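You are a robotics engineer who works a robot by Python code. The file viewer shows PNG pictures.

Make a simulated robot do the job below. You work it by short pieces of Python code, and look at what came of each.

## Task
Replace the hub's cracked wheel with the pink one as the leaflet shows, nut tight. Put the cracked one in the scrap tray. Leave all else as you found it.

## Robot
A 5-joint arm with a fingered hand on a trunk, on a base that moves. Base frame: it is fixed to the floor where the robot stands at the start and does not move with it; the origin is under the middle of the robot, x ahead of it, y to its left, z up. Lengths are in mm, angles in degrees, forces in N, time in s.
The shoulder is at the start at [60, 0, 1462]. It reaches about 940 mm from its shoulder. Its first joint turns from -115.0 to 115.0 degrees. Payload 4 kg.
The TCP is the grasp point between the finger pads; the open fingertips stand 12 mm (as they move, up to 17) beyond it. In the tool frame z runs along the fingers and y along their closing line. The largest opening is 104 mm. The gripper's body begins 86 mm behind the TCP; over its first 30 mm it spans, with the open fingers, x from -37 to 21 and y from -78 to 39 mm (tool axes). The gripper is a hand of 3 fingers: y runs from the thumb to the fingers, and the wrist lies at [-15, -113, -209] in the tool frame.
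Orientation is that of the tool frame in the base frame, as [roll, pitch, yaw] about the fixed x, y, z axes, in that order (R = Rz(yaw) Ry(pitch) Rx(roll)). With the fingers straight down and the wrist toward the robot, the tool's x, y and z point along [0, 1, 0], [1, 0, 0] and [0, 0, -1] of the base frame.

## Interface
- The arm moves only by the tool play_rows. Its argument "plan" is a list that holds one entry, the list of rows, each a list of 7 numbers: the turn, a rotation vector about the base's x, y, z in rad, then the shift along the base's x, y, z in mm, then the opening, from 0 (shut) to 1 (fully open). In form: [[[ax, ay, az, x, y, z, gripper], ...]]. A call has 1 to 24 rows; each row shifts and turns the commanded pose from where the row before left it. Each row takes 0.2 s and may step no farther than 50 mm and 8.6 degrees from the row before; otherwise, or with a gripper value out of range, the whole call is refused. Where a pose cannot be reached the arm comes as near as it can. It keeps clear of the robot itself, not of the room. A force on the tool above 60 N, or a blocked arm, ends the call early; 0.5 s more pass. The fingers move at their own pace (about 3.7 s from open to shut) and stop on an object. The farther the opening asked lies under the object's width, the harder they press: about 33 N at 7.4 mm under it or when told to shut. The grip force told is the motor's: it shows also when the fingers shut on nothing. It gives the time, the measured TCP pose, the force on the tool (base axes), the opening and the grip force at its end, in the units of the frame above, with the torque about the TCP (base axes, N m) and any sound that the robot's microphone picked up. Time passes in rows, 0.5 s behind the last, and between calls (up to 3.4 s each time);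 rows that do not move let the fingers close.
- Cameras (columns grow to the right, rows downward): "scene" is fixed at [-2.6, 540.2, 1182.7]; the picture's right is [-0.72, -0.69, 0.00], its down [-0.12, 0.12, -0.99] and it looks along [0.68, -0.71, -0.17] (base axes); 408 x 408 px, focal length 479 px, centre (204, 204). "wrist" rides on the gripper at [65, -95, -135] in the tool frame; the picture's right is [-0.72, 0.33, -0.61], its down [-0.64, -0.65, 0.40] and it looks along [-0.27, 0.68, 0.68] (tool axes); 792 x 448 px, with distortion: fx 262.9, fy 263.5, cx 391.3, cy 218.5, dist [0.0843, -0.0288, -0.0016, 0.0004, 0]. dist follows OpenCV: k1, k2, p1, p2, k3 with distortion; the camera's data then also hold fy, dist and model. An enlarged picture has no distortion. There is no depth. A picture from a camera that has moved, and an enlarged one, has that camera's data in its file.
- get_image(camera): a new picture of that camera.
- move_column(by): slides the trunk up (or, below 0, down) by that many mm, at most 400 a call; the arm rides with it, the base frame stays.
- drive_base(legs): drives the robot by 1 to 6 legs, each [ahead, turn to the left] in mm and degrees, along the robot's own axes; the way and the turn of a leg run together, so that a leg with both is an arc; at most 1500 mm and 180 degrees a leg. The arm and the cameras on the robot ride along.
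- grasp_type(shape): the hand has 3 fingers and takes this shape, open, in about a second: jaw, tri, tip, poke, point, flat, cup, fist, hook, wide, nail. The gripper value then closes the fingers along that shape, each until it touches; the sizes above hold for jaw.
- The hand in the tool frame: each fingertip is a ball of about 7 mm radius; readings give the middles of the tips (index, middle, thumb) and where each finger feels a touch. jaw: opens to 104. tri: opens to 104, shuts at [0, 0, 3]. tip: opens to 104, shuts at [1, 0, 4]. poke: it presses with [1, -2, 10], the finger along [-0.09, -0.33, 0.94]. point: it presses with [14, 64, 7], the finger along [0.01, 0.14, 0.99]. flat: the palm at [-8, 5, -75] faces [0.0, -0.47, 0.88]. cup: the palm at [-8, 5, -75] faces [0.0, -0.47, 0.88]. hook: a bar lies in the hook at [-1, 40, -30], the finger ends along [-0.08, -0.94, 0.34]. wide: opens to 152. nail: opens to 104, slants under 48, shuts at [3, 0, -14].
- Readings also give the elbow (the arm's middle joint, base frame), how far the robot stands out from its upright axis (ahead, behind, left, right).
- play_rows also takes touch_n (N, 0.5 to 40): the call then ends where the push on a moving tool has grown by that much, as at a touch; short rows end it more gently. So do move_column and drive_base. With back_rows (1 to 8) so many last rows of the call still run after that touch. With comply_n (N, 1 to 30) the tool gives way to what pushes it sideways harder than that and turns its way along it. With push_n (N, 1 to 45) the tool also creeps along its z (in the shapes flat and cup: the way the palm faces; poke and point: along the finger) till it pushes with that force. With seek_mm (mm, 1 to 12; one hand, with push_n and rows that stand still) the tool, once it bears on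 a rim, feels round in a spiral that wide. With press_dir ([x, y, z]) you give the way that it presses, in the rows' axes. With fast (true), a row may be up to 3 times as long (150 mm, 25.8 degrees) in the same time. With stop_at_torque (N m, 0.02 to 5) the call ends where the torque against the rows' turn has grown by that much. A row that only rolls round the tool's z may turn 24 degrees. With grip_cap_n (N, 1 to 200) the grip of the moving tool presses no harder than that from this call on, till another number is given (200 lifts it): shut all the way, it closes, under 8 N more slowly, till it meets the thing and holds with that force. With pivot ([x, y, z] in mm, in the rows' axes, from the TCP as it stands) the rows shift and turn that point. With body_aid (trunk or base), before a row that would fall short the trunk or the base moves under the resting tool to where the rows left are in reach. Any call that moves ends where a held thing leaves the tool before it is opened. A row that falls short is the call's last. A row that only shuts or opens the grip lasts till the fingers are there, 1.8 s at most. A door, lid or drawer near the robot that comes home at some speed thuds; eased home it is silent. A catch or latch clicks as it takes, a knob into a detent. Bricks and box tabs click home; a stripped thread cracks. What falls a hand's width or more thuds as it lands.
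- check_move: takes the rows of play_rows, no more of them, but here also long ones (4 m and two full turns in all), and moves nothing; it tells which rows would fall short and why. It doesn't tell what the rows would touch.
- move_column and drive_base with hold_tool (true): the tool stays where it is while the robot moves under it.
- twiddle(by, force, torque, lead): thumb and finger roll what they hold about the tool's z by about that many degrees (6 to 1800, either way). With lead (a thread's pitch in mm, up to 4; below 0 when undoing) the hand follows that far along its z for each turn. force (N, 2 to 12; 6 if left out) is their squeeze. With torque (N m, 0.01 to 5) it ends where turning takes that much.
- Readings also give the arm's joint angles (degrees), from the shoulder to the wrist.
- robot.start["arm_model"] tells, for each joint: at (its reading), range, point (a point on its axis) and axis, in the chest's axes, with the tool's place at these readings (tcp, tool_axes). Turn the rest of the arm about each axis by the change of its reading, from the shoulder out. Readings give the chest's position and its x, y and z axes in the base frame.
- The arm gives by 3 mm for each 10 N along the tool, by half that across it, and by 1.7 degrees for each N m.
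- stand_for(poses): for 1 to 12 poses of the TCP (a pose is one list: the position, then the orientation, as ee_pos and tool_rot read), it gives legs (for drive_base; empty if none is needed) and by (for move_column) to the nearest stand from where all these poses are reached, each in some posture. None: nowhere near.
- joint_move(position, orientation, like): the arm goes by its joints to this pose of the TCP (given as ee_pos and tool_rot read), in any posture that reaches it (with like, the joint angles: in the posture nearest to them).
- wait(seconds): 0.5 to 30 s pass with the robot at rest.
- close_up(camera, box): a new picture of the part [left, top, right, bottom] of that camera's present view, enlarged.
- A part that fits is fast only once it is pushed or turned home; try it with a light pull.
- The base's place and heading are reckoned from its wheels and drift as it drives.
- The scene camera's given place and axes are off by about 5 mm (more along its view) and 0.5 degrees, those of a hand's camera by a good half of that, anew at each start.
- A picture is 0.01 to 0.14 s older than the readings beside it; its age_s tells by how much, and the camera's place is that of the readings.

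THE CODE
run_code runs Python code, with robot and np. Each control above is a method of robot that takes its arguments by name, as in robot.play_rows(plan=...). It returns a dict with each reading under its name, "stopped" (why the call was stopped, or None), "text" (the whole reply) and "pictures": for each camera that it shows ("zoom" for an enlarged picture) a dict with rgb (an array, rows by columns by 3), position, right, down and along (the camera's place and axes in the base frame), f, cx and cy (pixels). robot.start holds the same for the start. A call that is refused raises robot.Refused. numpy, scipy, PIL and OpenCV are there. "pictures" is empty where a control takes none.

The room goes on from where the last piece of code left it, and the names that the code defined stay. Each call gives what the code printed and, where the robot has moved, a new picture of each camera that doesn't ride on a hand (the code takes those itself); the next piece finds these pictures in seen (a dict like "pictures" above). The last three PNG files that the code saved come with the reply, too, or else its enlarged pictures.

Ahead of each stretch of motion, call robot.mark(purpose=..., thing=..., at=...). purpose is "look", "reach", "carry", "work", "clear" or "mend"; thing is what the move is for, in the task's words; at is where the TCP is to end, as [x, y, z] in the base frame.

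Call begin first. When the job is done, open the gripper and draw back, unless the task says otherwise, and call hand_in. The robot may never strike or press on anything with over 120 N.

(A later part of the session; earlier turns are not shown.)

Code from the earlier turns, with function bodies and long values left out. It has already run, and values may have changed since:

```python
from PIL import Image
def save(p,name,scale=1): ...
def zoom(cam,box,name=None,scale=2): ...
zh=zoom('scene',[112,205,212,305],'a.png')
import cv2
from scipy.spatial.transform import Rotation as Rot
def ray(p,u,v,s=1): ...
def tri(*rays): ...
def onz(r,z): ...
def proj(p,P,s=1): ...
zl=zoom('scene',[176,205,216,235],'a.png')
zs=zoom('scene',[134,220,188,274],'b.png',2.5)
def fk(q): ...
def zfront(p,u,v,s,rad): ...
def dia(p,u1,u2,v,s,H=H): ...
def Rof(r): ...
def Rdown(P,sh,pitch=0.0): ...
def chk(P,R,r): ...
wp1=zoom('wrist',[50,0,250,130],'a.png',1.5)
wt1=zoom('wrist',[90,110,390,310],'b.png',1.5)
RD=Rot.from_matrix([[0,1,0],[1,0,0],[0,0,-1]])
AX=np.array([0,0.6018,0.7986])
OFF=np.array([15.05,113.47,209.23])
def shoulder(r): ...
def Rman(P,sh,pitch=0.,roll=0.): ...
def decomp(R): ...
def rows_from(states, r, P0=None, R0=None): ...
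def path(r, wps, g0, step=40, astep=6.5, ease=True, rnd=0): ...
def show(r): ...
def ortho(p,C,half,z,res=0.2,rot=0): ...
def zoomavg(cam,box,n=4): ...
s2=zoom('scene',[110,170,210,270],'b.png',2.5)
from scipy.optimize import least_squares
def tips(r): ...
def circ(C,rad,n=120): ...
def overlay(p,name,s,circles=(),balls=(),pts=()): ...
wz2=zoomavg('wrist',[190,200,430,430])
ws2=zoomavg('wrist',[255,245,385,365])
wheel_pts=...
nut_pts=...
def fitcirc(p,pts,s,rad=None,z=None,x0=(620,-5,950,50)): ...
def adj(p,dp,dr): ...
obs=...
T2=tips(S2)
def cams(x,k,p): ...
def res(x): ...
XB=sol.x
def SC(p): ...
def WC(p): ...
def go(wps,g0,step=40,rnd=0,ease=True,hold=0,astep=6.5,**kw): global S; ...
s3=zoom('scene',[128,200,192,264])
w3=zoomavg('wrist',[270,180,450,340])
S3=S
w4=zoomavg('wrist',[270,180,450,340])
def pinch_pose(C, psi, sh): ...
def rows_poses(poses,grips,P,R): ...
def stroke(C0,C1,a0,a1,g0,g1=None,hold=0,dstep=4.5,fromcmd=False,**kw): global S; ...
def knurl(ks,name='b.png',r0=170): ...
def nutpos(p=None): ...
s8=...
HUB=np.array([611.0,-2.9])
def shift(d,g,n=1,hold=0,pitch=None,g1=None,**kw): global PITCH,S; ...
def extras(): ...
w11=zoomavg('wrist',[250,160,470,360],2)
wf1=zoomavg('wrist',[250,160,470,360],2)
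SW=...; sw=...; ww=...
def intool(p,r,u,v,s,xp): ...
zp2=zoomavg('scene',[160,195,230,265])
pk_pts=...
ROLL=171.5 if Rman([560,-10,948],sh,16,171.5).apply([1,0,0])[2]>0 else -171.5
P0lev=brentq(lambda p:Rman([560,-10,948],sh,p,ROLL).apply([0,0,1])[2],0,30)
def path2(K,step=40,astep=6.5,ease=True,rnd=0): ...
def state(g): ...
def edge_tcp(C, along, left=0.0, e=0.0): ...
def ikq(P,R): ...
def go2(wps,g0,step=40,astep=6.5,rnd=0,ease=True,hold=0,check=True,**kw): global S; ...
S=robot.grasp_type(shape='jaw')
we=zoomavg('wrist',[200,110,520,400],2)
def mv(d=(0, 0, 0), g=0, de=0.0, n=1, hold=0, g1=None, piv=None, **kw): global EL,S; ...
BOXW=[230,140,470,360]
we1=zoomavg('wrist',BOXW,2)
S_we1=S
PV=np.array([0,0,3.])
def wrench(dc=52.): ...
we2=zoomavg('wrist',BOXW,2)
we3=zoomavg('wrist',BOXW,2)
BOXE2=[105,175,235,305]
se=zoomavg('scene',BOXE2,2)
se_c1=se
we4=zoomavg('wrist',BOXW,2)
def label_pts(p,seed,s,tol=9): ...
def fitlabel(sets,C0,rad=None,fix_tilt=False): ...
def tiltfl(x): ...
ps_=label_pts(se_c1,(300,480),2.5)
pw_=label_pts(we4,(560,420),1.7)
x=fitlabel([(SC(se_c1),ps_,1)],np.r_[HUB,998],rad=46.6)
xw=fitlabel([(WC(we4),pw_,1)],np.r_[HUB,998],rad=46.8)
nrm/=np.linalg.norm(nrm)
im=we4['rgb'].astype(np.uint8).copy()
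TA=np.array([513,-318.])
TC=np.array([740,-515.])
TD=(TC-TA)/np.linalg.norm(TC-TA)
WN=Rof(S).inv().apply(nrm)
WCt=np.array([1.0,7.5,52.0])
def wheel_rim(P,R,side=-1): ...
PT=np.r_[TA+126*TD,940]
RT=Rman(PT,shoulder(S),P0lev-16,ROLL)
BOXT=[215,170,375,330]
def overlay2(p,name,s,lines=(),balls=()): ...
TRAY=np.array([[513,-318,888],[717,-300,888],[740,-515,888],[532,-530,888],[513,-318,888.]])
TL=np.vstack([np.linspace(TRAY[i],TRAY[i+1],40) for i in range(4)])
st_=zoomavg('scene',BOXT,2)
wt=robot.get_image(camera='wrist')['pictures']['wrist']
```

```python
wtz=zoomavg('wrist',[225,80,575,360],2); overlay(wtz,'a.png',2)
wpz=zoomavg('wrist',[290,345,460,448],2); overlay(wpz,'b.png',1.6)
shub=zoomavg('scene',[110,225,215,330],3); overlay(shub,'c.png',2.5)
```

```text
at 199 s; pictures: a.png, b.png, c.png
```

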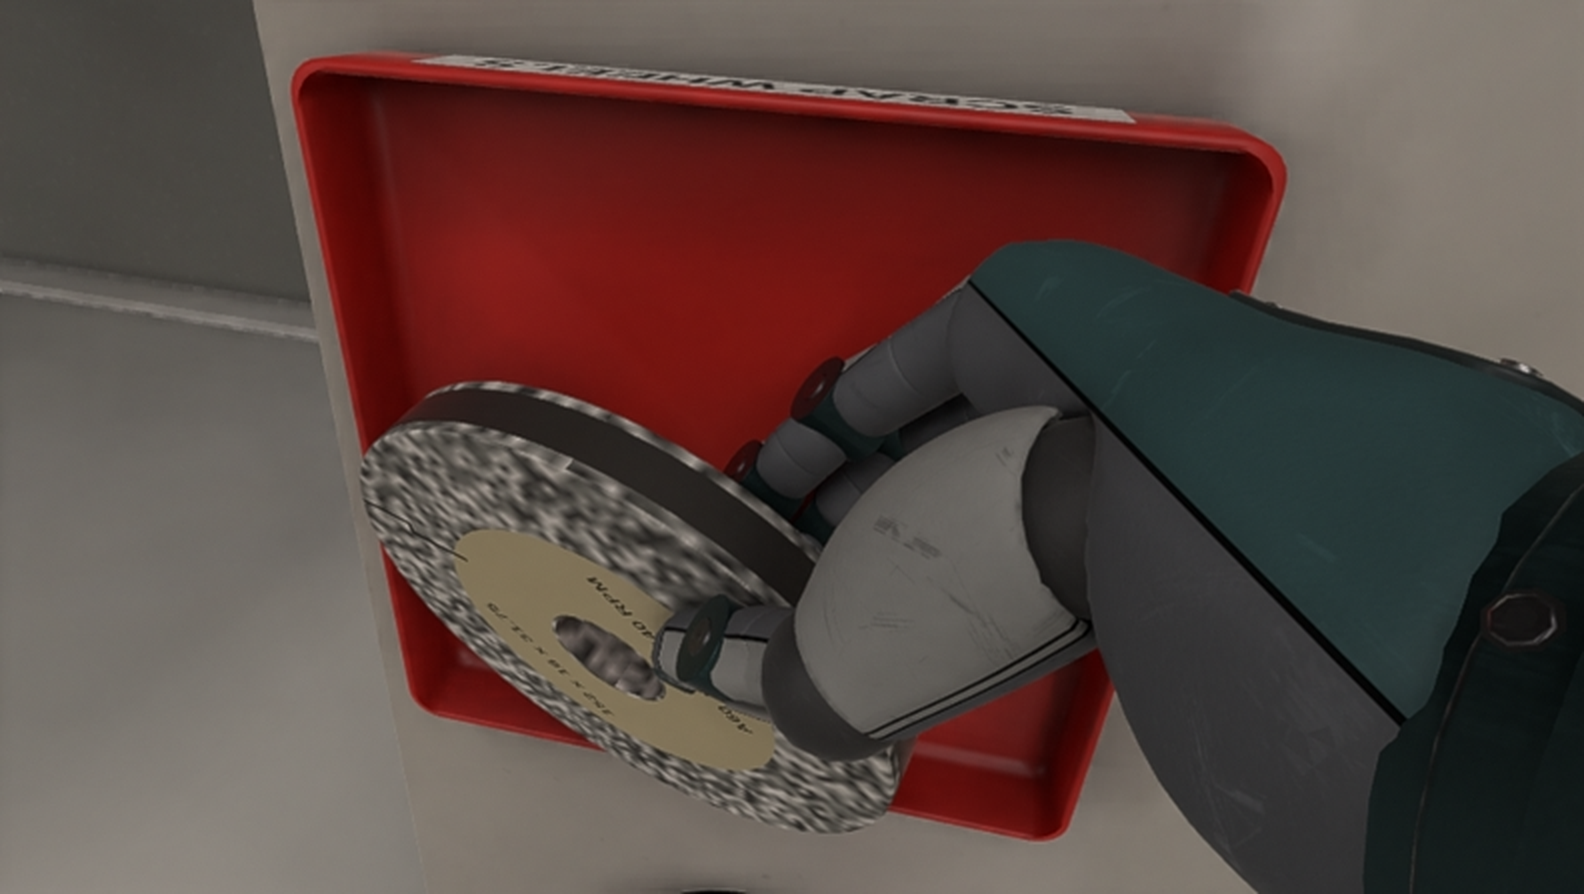

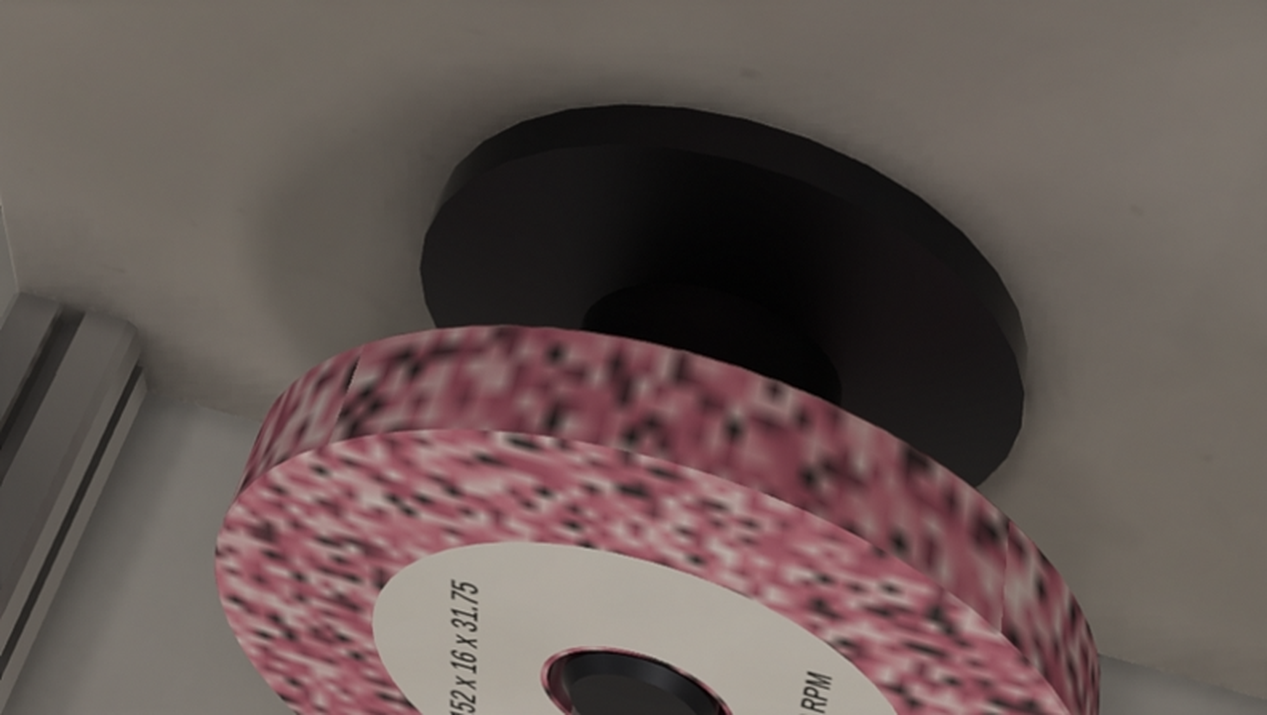

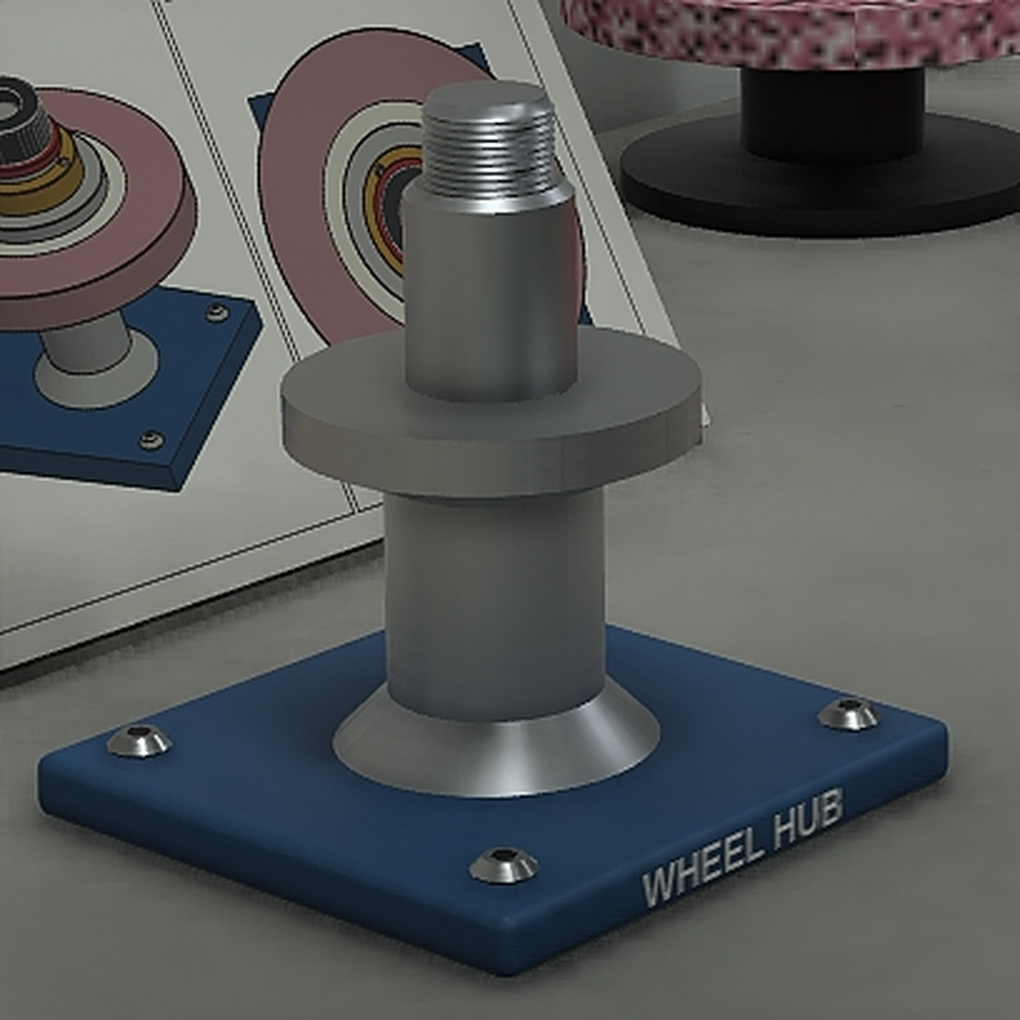

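```python
obs2={k:list(v) for k,v in obs.items() if k!='pink'}
obs2['b1']+=[('w',we,723,125,1.7),('w',we1,811,120,1.7),('w',we2,840,100,1.7),('w',we3,850,93,1.7),('w',we4,929,19,1.7),('s',shub,848,706,2.5)]
obs2['b3']+=[('w',w3,98,744,2),('w',w4,80,751,2),('s',shub,504,856,2.5)]
obs2['top']=[('s',s8,514,550,2.5),('w',w11,768,401,1.7),('w',wf1,720,438,1.7),('w',we1,519,674,1.7),('w',we2,541,629,1.7),('w',we3,550,616,1.7)]
obs2['tl1']=[('w',wtz,1135,122,2),('s',st_,614,604,2.5),('w',wt1,644,548,1.5)]
obs2['tl2']=[('w',wtz,413,63,2),('s',st_,803,510,2.5),('w',wt1,902,461,1.5)]
names2=list(obs2); X02=[tri(*[ray(cams(XB,k,p),u,v,s) for k,p,u,v,s in obs2[n]])[0] for n in names2]
pk2=[(240,497),(290,459),(360,436),(470,429),(580,441),(700,471),(830,522),(950,593),(1040,670),(216,560),(228,625),(270,692)]
pk_s=[(88,305),(130,270),(250,243),(420,232),(590,245),(700,272),(744,305),(690,340),(560,358),(420,363),(270,355),(140,333)]
stops=sorted({tuple(p['position']) for n in names2 for k,p,*_ in obs2[n] if k=='w'}|{tuple(ww['position'])})
NP=len(names2); i0=23+3*NP
def cam2(x,k,p):
    q=cams(x,k,p)
    if k=='w':
        j=stops.index(tuple(p['position'])); q['position']=q['position']+x[i0+3*j:i0+3*j+3]
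    return q
TW=tips(SW); T3=tips(S3)
def res2(x):
    o=list(x[0:3]/6)+list(x[3:6]/.6)+list(x[6:9]/3)+list(x[9:12]/.3)+list(x[12:14]/3)+[x[14]/.4]+list(x[i0:]/.8)
    Hc=x[15:17]; zw=x[17]; zn=x[18]; rn=x[19]; Pk=x[20:23]
    def rr(k,p,u,v,s,P,sig):
        oo,d=ray(cam2(x,k,p),u,v,s); return list(np.cross(P-oo,d)/sig)
    def dn(p): j=stops.index(tuple(p['position'])); return x[i0+3*j:i0+3*j+3]
    for i,n in enumerate(names2):
        for k,p,u,v,s in obs2[n]: o+=rr(k,p,u,v,s,x[23+3*i:26+3*i],.8 if k=='w0' else .5)
    o+=list((x[23+3*names2.index('top'):][:2]-Hc)/.2)
    d2=dn(wz2); d3=dn(w3); dw=dn(ww)
    o+=rr('s',s2,304,387,2.5,T2[0]+d2,.7)+rr('w',wz2,1117,119,2,T2[0]+d2,.7)+rr('s',s3,258,514,2.5,T3[0]+d3,.7)+rr('w',w3,979,286,2,T3[0]+d3,.7)
    o+=rr('s',sw,196,566,2.5,TW[0]+dw,.8)+rr('s',sw,945,606,2.5,TW[2]+dw,1)+rr('w',ww,679,145,1.7,TW[0]+dw,.7)+rr('w',ww,711,189,1.7,TW[1]+dw,.7)
    c=cam2(x,'w',wz2); o+=[(np.linalg.norm(onz(ray(c,u,v,2),zw)[:2]-Hc)-76)/1. for u,v in wheel_pts]
    c=cam2(x,'w',ws2); o+=[(np.linalg.norm(onz(ray(c,u,v,2),zn)[:2]-Hc)-rn)/.5 for u,v in nut_pts]
    c=cam2(x,'w',wpz); o+=[(np.linalg.norm(onz(ray(c,u,v,1.6),Pk[2])[:2]-Pk[:2])-76)/1. for u,v in pk2]
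    c=cam2(x,'w',wp1); o+=[(np.linalg.norm(onz(ray(c,u,v,1.5),Pk[2])[:2]-Pk[:2])-76)/3. for u,v in pk_pts]
    o+=rr('s',zl,403,408,2,Pk,.5)+rr('s',zs,494,212,2.5,np.r_[Hc,zn],.3)
    for cc,us,v,H_ in ((cams(x,'s',zh),(39,750),450,Hc),(cams(x,'s',zp2),(88,745),320,Pk[:2])):
        for u in us:
            oo,d=ray(cc,u,v,2); d2_=d[:2]/np.linalg.norm(d[:2]); e=H_-oo[:2]; o.append((abs(d2_[0]*e[1]-d2_[1]*e[0])-76)/.3)
    return np.array(o)
x0=np.r_[XB[:20],884,-369,927,np.ravel(X02),np.zeros(3*len(stops))]
sol2=least_squares(res2,x0,loss='soft_l1',max_nfev=25); X2=sol2.x
print(X2[:6],X2[6:12],X2[12:15],'hub',X2[15:20],'pink',X2[20:23],'rms',np.sqrt(np.mean(sol2.fun**2)))
for i,n in enumerate(names2): print(n,X2[23+3*i:26+3*i])
for j,s_ in enumerate(stops): print(np.array(s_),X2[i0+3*j:i0+3*j+3])
c=cam2(X2,'w',wtz); print('tray inner rim',[onz(ray(c,u,v,2),888) for u,v in((1240,152),(330,72),(303,95),(415,690),(440,712),(1040,834),(1063,820),(1270,195))])
```

```text
[ 5.35 -0.01 -1.69  0.28  0.07 -0.01] [ 2.53 -1.45 -7.09 -0.43 -0.   -0.08] [1.94 0.12 0.01] hub [609.75  -2.73 955.11 998.41  20.78] pink [ 884.71 -371.35  926.45] rms 0.5258135510597527
r1a [605.04 250.99 873.29]
r1b [606.52 171.71 873.46]
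r2a [568.95 250.31 873.3 ]
r2b [570.86 170.84 873.26]
lf [707.42 231.35 870.78]
lf2 [703.73 240.37 864.58]
x12 [780.65 136.58 984.91]
x23 [788.64  35.61 985.15]
t23 [ 853.85   40.56 1098.46]
t34 [ 860.42  -59.82 1098.73]
bump [587.03   8.25 975.34]
b1 [568.51 -52.97 873.91]
b2 [653.53  45.96 873.9 ]
b3 [560.43  39.49 874.6 ]
top [609.81  -2.7  992.66]
tl1 [ 508.95 -342.36  885.35]
tl2 [ 523.41 -501.04  883.93]
[ 394.4 -142.1 1099.7] [-0.85  0.18 -0.58]
[ 430.7 -109.7 1065.6] [0.94 0.94 1.02]
[ 432.8 -107.7 1035.1] [ 0.08 -0.1   0.97]
[ 436.4 -106.7 1039. ] [-0.5  -0.08  0.  ]
[ 445.2  -95.2 1049.9] [1.11 0.21 0.67]
[ 447.  -104.4 1049.5] [ 0.2  -0.18 -0.31]
[ 465.4  167.6 1144.4] [-0.16 -0.21 -0.14]
[ 492.3 -384.4 1073.2] [0.97 0.33 0.67]
[ 504.6   48.4 1131.5] [ 0.17 -0.12 -0.45]
[ 505.5   47.3 1119.5] [-0.68 -0.02 -0.49]
[ 506.6   48.8 1135.1] [-1.01 -0.01 -0.55]
[ 506.8   48.9 1130.3] [-0.69 -0.25 -0.11]
[ 517.1   47.2 1175.8] [ 0.58 -0.33 -0.63]
tray inner rim [array([ 509.29, -321.89,  888.  ]), array([ 528.79, -519.63,  888.  ]), array([ 535.22, -527.33,  888.  ]), array([ 726.41, -509.63,  888.  ]), array([ 733.88, -500.65,  888.  ]), array([ 712.12, -298.81,  888.  ]), array([ 703.41, -294.47,  888.  ]), array([ 516.03, -313.28,  888.  ])]
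at 199 s; pictures: none, as the robot has not moved
```

```python
XB=X2[:20].copy(); HUB=np.array([610.2,-2.8]); PINK=X2[20:23].copy()
mv([-2,-1,-19],n=6,touch_n=2.0); wrench(); print(wheel_rim(S['ee_pos'],Rof(S))[:,2].min(),tips(S))
st_2=zoomavg('scene',BOXT,2); overlay2(SC(st_2),'a.png',2.5,[wheel_rim(S['ee_pos'],Rof(S))],tips(S))
```

```text
{'stopped': None, 'time': 201.2, 'ee_pos': [605.0, -402.9, 919.7], 'tool_rot': [-105.9, -5.1, -125.3], 'ft_force': [-0.2, 0.8, -4.3], 'ft_torque': [0.06, 0.17, 0.0], 'opening': 8.9, 'finger_force': 32.9, 'fingertips': [[3.3, 14.6, 3.8], [-10.3, 11.3, 4.3], [3.6, -11.6, 2.1]]} [-42.     0.4  171.58]
   ['touch: [[2.8, 10.0, 3.7], [-9.1, 6.6, 3.7], [1.0, -7.8, 1.5]]']
   elev -15.8  F(fwd,left,up) [-0.64  0.52 -4.3 ]  T tcp [-0.05  0.17  0.  ]  T centre [-0.05 -0.05 -0.03]
859.5491833424015 [[ 602.04 -406.48  904.97]
 [ 611.16 -396.    906.79]
 [ 607.71 -408.06  930.56]]
at 201 s; pictures: scene, a.png
```

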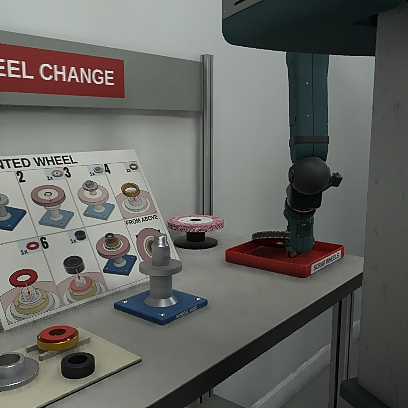

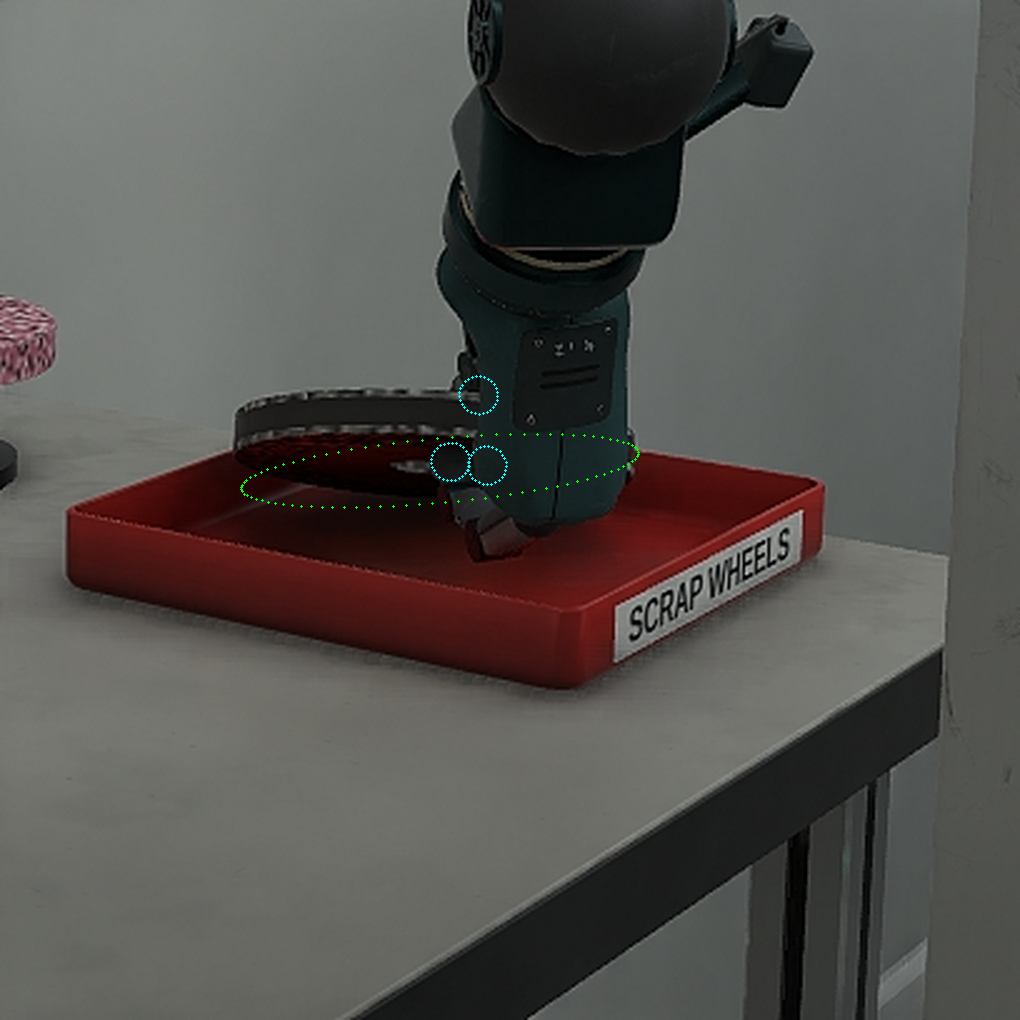

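```python
def tcp_for(pt_tool,T,e):
    Q=np.array(T,float)
    for _ in range(25): Q=np.array(T)-Rman(Q,shoulder(S),P0lev+e,ROLL).apply(pt_tool)
    return Q
F0=tips(S)[:2].mean(0); HD=Rof(S).apply([0,0,1]); HD[2]=0; HD/=np.linalg.norm(HD); print(F0,HD)
def fw(back,z,beta,g):
    T=F0-back*np.r_[TD,0]; T[2]=z
    return [*tcp_for([-2.8,g*52+6,4],T,-beta),P0lev-beta,ROLL,g]
robot.mark(purpose='carry',thing='cracked wheel',at=[float(v) for v in fw(8,877,34,.2)[:3]])
go2([fw(4.5,892,25,.17),fw(8,877,34,.2)],.14,step=6,astep=3,touch_n=8); wrench(); print(tips(S))
st_2=zoomavg('scene',BOXT,2); overlay2(SC(st_2),'a.png',2.5,[],tips(S))
wtz2=zoomavg('wrist',[225,80,575,360],2); overlay(WC(wtz2),'b.png',1.7,balls=tips(S))
```

```text
[ 606.6  -401.24  905.88] [ 0.8 -0.6  0. ]
{'stopped': None, 'time': 203.4, 'ee_pos': [607.2, -399.7, 894.3], 'tool_rot': [-123.9, -2.6, -124.1], 'ft_force': [-1.2, 0.4, 1.0], 'ft_torque': [0.04, 0.02, 0.03], 'opening': 19.2, 'finger_force': 0.1, 'fingertips': [[7.4, 17.2, 3.7], [-11.7, 14.7, 2.9], [1.1, -18.4, 3.3]]} [-41.56 -17.73 172.09]
   ['touch: [[7.2, 11.5, 1.7], [-12.2, 37.3, -1.5], -]']
   elev -33.9  F(fwd,left,up) [-1.21 -0.38  1.  ]  T tcp [0.02 0.04 0.03]  T centre [0.02 0.09 0.05]
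[[ 597.24 -402.78  878.31]
 [ 608.61 -387.29  879.96]
 [ 617.69 -407.39  907.77]]
at 203 s; pictures: scene, a.png, b.png
```

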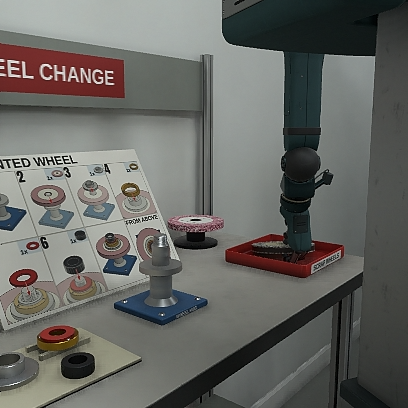

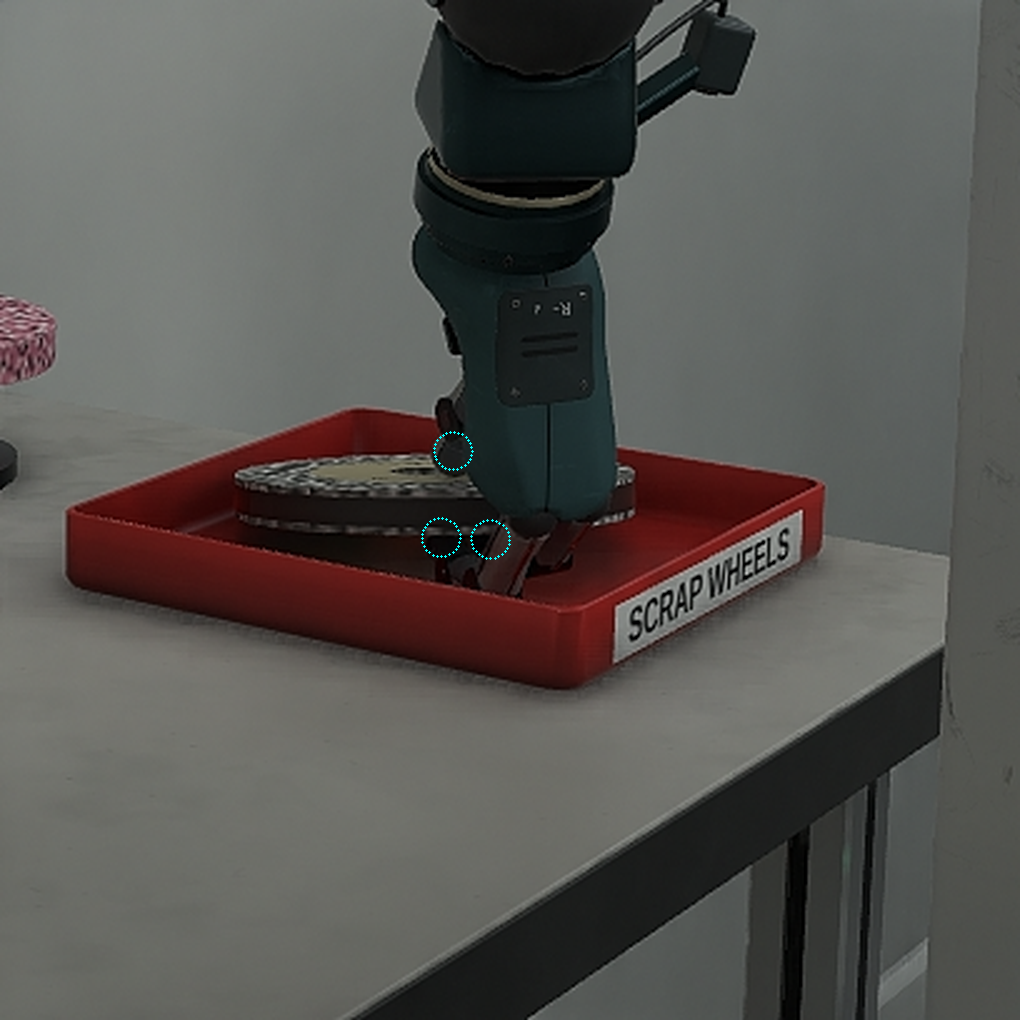

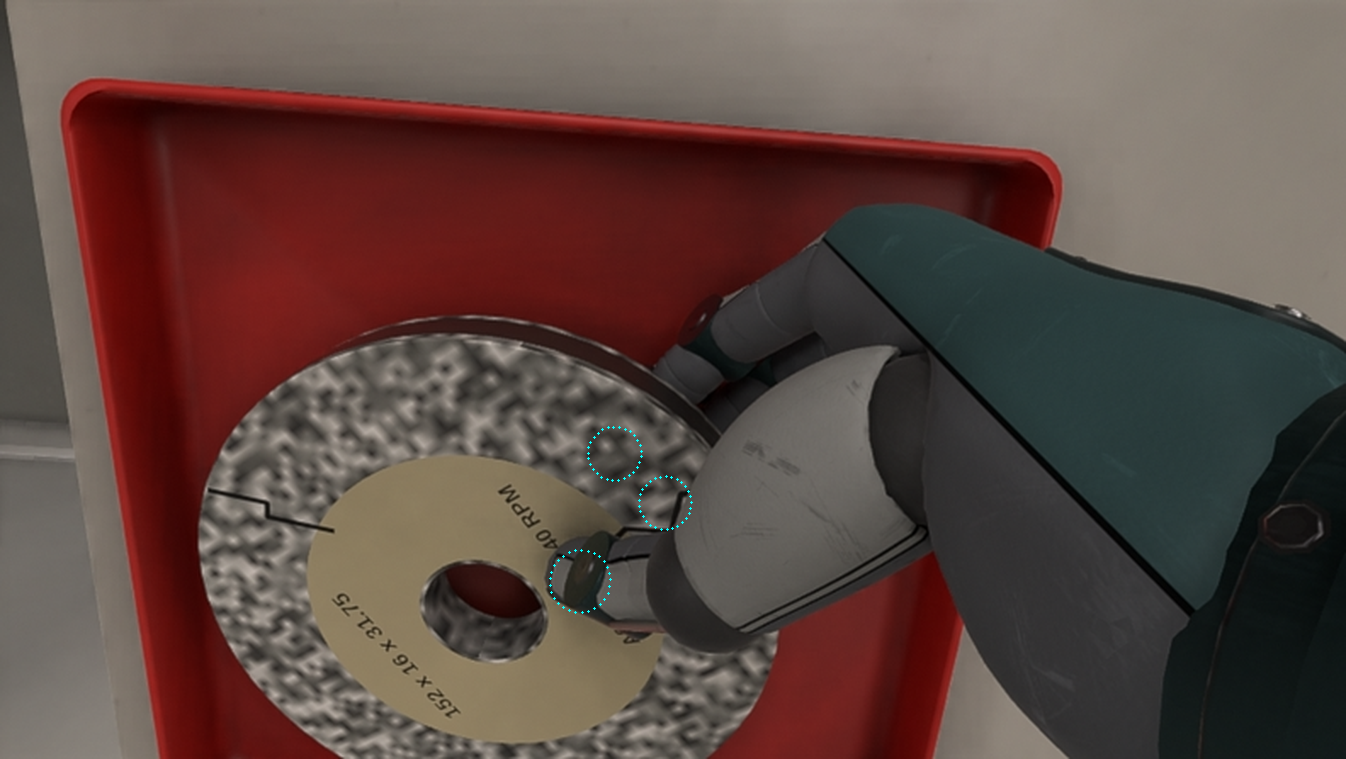

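```python
robot.mark(purpose='clear',thing='cracked wheel',at=[float(v) for v in fw(54,875,60,.58)[:3]])
go2([fw(13,878,44,.32),fw(23,876,54,.48),fw(37,875,60,.58),fw(54,875,60,.58)],.2,step=5,astep=3,touch_n=10); wrench(); print(tips(S))
st_2=zoomavg('scene',BOXT,2); overlay2(SC(st_2),'a.png',2.5,[],tips(S))
wtz2=zoomavg('wrist',[150,110,560,440],2); overlay(WC(wtz2),'b.png',1.7,balls=tips(S))
```

```text
{'stopped': None, 'time': 207.2, 'ee_pos': [588.8, -384.2, 896.5], 'tool_rot': [-149.7, 1.0, -123.4], 'ft_force': [0.2, 0.6, -0.2], 'ft_torque': [0.0, 0.01, 0.04], 'opening': 60.0, 'finger_force': 0.1, 'fingertips': [[5.8, 37.3, 3.8], [-10.3, 38.1, 4.6], [-0.2, -37.0, 4.0]]} [138.15 -30.21  -8.51]
   []
   elev -59.7  F(fwd,left,up) [-0.15  0.62 -0.2 ]  T tcp [-0.01  0.01  0.04]  T centre [-0.01 -0.    0.01]
[[ 560.53 -372.05  874.3 ]
 [ 569.17 -358.43  873.49]
 [ 617.12 -402.95  911.72]]
at 207 s; pictures: scene, a.png, b.png
```

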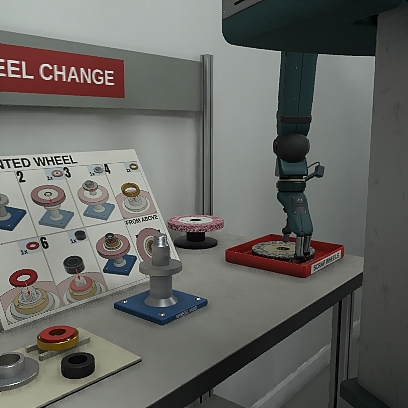

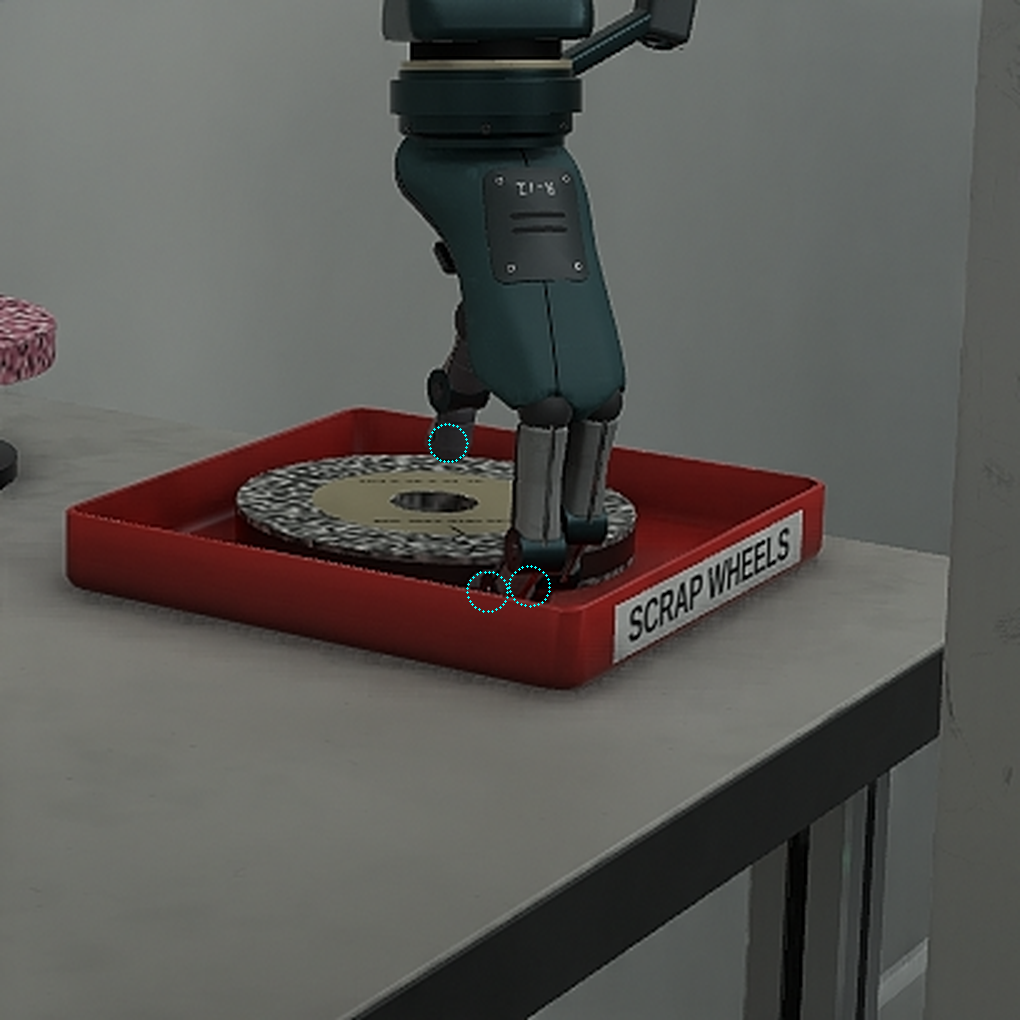

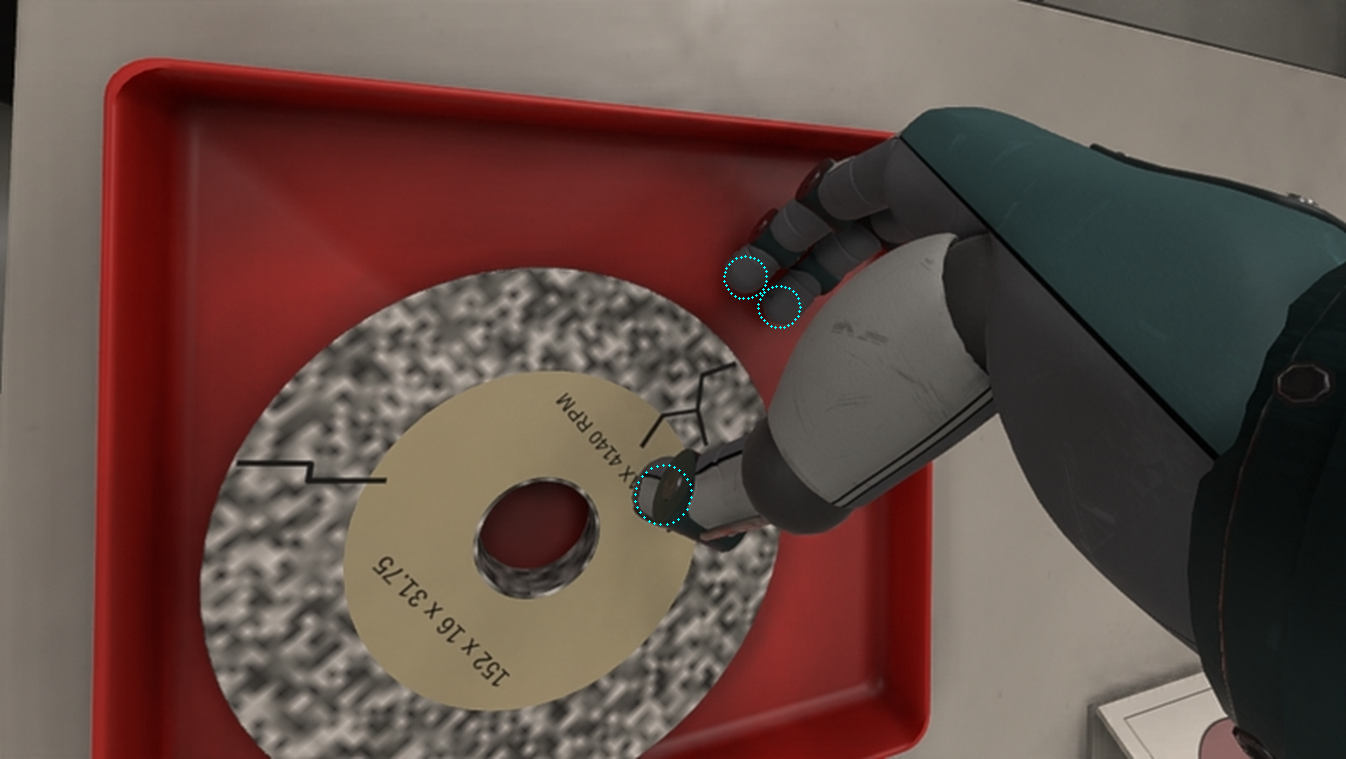

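```python
def decomp(R,P=None):
    P=S['ee_pos'] if P is None else P
    W=np.array(P)-R.apply(OFF)-shoulder(S); a=R.apply(AX); yaw=np.arctan2(a[1],a[0])
    if np.hypot(a[0],a[1])<.45 or a[:2]@(np.array(P)-shoulder(S))[:2]<0: yaw=np.arctan2(W[1],W[0])
    pitch=np.degrees(np.arctan2(a[2],a[0]*np.cos(yaw)+a[1]*np.sin(yaw)))+np.degrees(np.arcsin(AX[2]))
    Rr=(Rot.from_euler('z',yaw)*Rot.from_euler('y',-np.radians(pitch))*RD).inv()*R
    return np.degrees(yaw),pitch,np.degrees(Rr.as_rotvec()@AX)
print(decomp(Rof(S)))
CP_=np.r_[PINK[:2],PINK[2]-7.7]
GP=edge_tcp(CP_,52,4.5); print(GP)
robot.mark(purpose='reach',thing='pink wheel',at=[float(v) for v in GP])
go2([[588,-383,950,P0lev-56,ROLL,.55],[700,-335,978,P0lev-32,ROLL,.45],[*(edge_tcp(CP_,108,4.5,-18)+[0,0,32]),P0lev-18,ROLL,.4],[*(edge_tcp(CP_,93,4.5,-14)+[0,0,2]),P0lev-14,ROLL,.38]],.58,step=30,astep=6,rnd=2)
print(tips(S))
BOXP=[160,170,270,280]
sp=zoomavg('scene',BOXP,2); overlay(SC(sp),'a.png',2.5,balls=tips(S),circles=[(PINK,76)])
wpk=zoomavg('wrist',[200,120,470,360],2); overlay(WC(wpk),'b.png',1.7,balls=tips(S),circles=[(PINK,76),(PINK,47),(PINK-[0,0,16],76)])
```

```text
(np.float64(-41.85108332295111), np.float64(-43.777790780270365), np.float64(171.48397114239117))
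[ 837.26 -349.63  918.75]
{'stopped': None, 'time': 210.4, 'ee_pos': [797.3, -336.0, 920.8], 'tool_rot': [-104.0, -5.5, -108.5], 'ft_force': [0.4, 0.3, 0.6], 'ft_torque': [-0.01, -0.02, 0.01], 'opening': 40.3, 'finger_force': 0.0, 'fingertips': [[6.4, 26.9, 4.5], [-11.0, 26.9, 3.9], [-0.4, -27.0, 3.2]]} [-25.25   2.32 171.29]
   []
[[ 792.42 -343.83  894.35]
 [ 797.37 -327.21  892.83]
 [ 807.34 -336.37  946.07]]
at 210 s; pictures: scene, a.png, b.png
```

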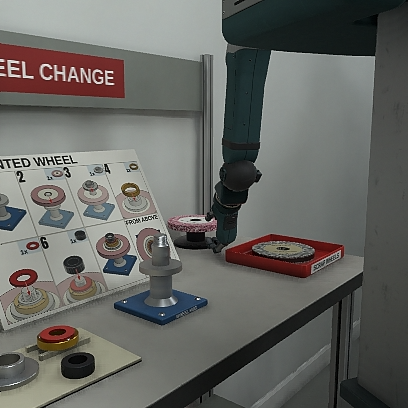

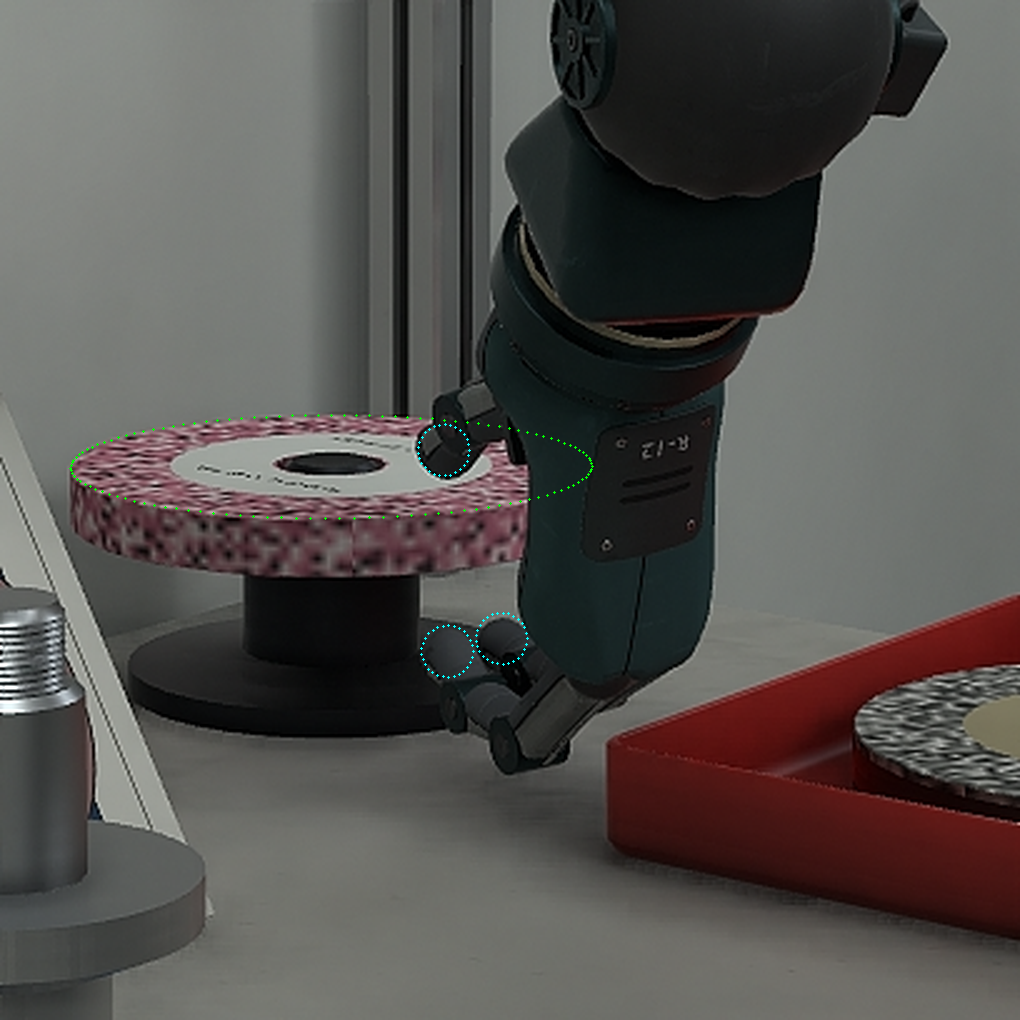

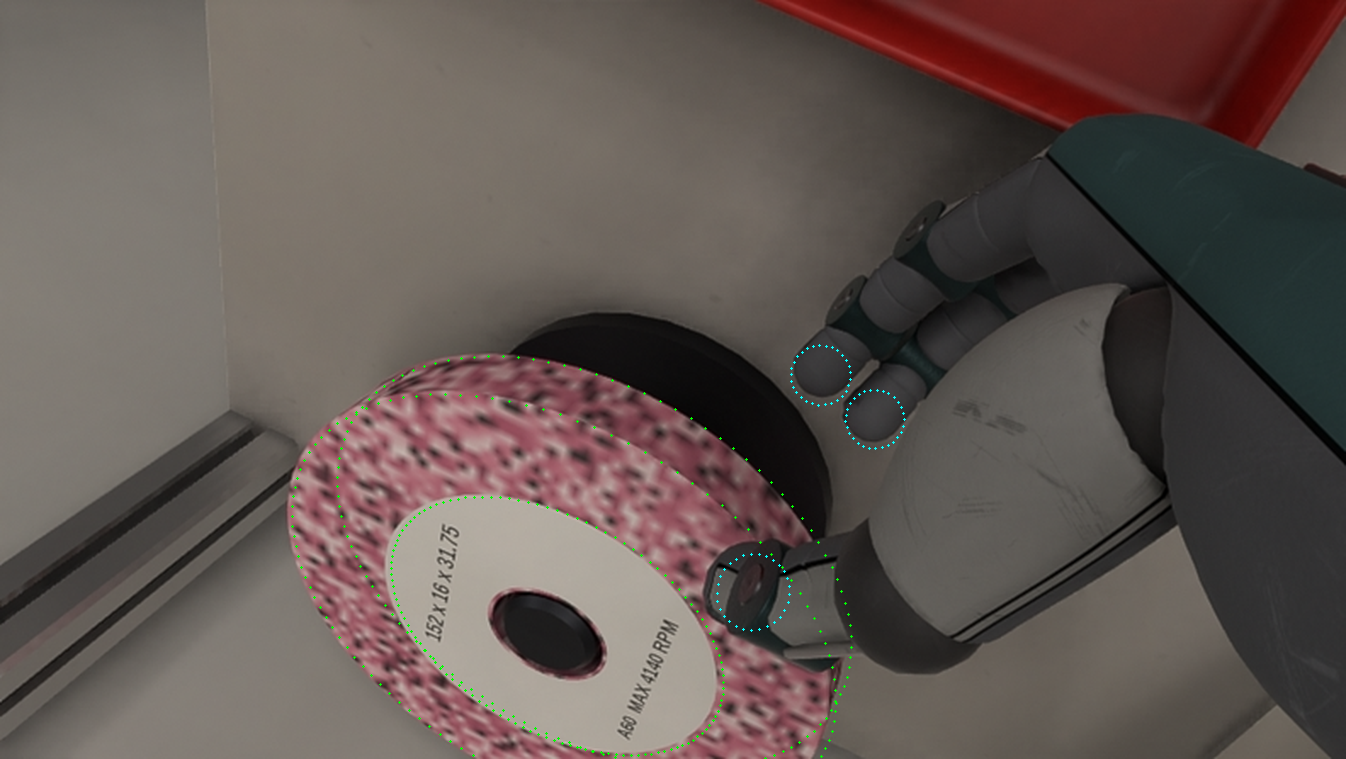

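```python
GP=edge_tcp(CP_,51.3,4.5)
go2([[*GP,P0lev,ROLL,.27]],.38,step=8,astep=3,touch_n=5); print(tips(S))
sp=zoomavg('scene',BOXP,2); overlay(SC(sp),'a.png',2.5,balls=tips(S),circles=[(PINK,76)])
wpk=zoomavg('wrist',BOXW,2); overlay(WC(wpk),'b.png',1.7,balls=tips(S),circles=[(PINK,76),(PINK,47),(PINK-[0,0,16],76)])
def relpos(C,r):
    z=Rof(r).apply([0,0,1]); z[2]=0; z/=np.linalg.norm(z); d=np.array(C)-r['ee_pos']; return np.array([d@z,d@[-z[1],z[0],0],d[2]])
xc=fitlabel([(WC(we1),label_pts(we1,(520,420),1.7),1)],np.r_[HUB,955],rad=46.9,fix_tilt=True); print('cracked',xc[:3],relpos(xc[:3],S_we1))
xp=fitlabel([(WC(wpk),label_pts(wpk,(520,410),1.7,tol=7),1)],PINK,rad=46.9,fix_tilt=True); print('pink',xp[:3],relpos(xp[:3],S))
```

```text
{'stopped': None, 'time': 212.7, 'ee_pos': [838.5, -350.1, 919.4], 'tool_rot': [-90.1, -6.8, -109.4], 'ft_force': [-0.8, -1.0, -0.3], 'ft_torque': [0.0, -0.01, -0.03], 'opening': 26.4, 'finger_force': 0.1, 'fingertips': [[5.4, 20.5, 4.3], [-10.9, 21.3, 3.8], [0.6, -21.5, 3.7]]} [-24.52  16.2  171.49]
   []
[[ 839.93 -358.86  899.68]
 [ 844.81 -343.52  896.95]
 [ 842.67 -349.5   940.81]]
cracked [607.25  -4.79 957.92] [46.9  -0.73 10.22]
pink [ 886.5  -372.65  925.09] [52.77 -5.31  5.69]
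at 213 s; pictures: scene, a.png, b.png
```

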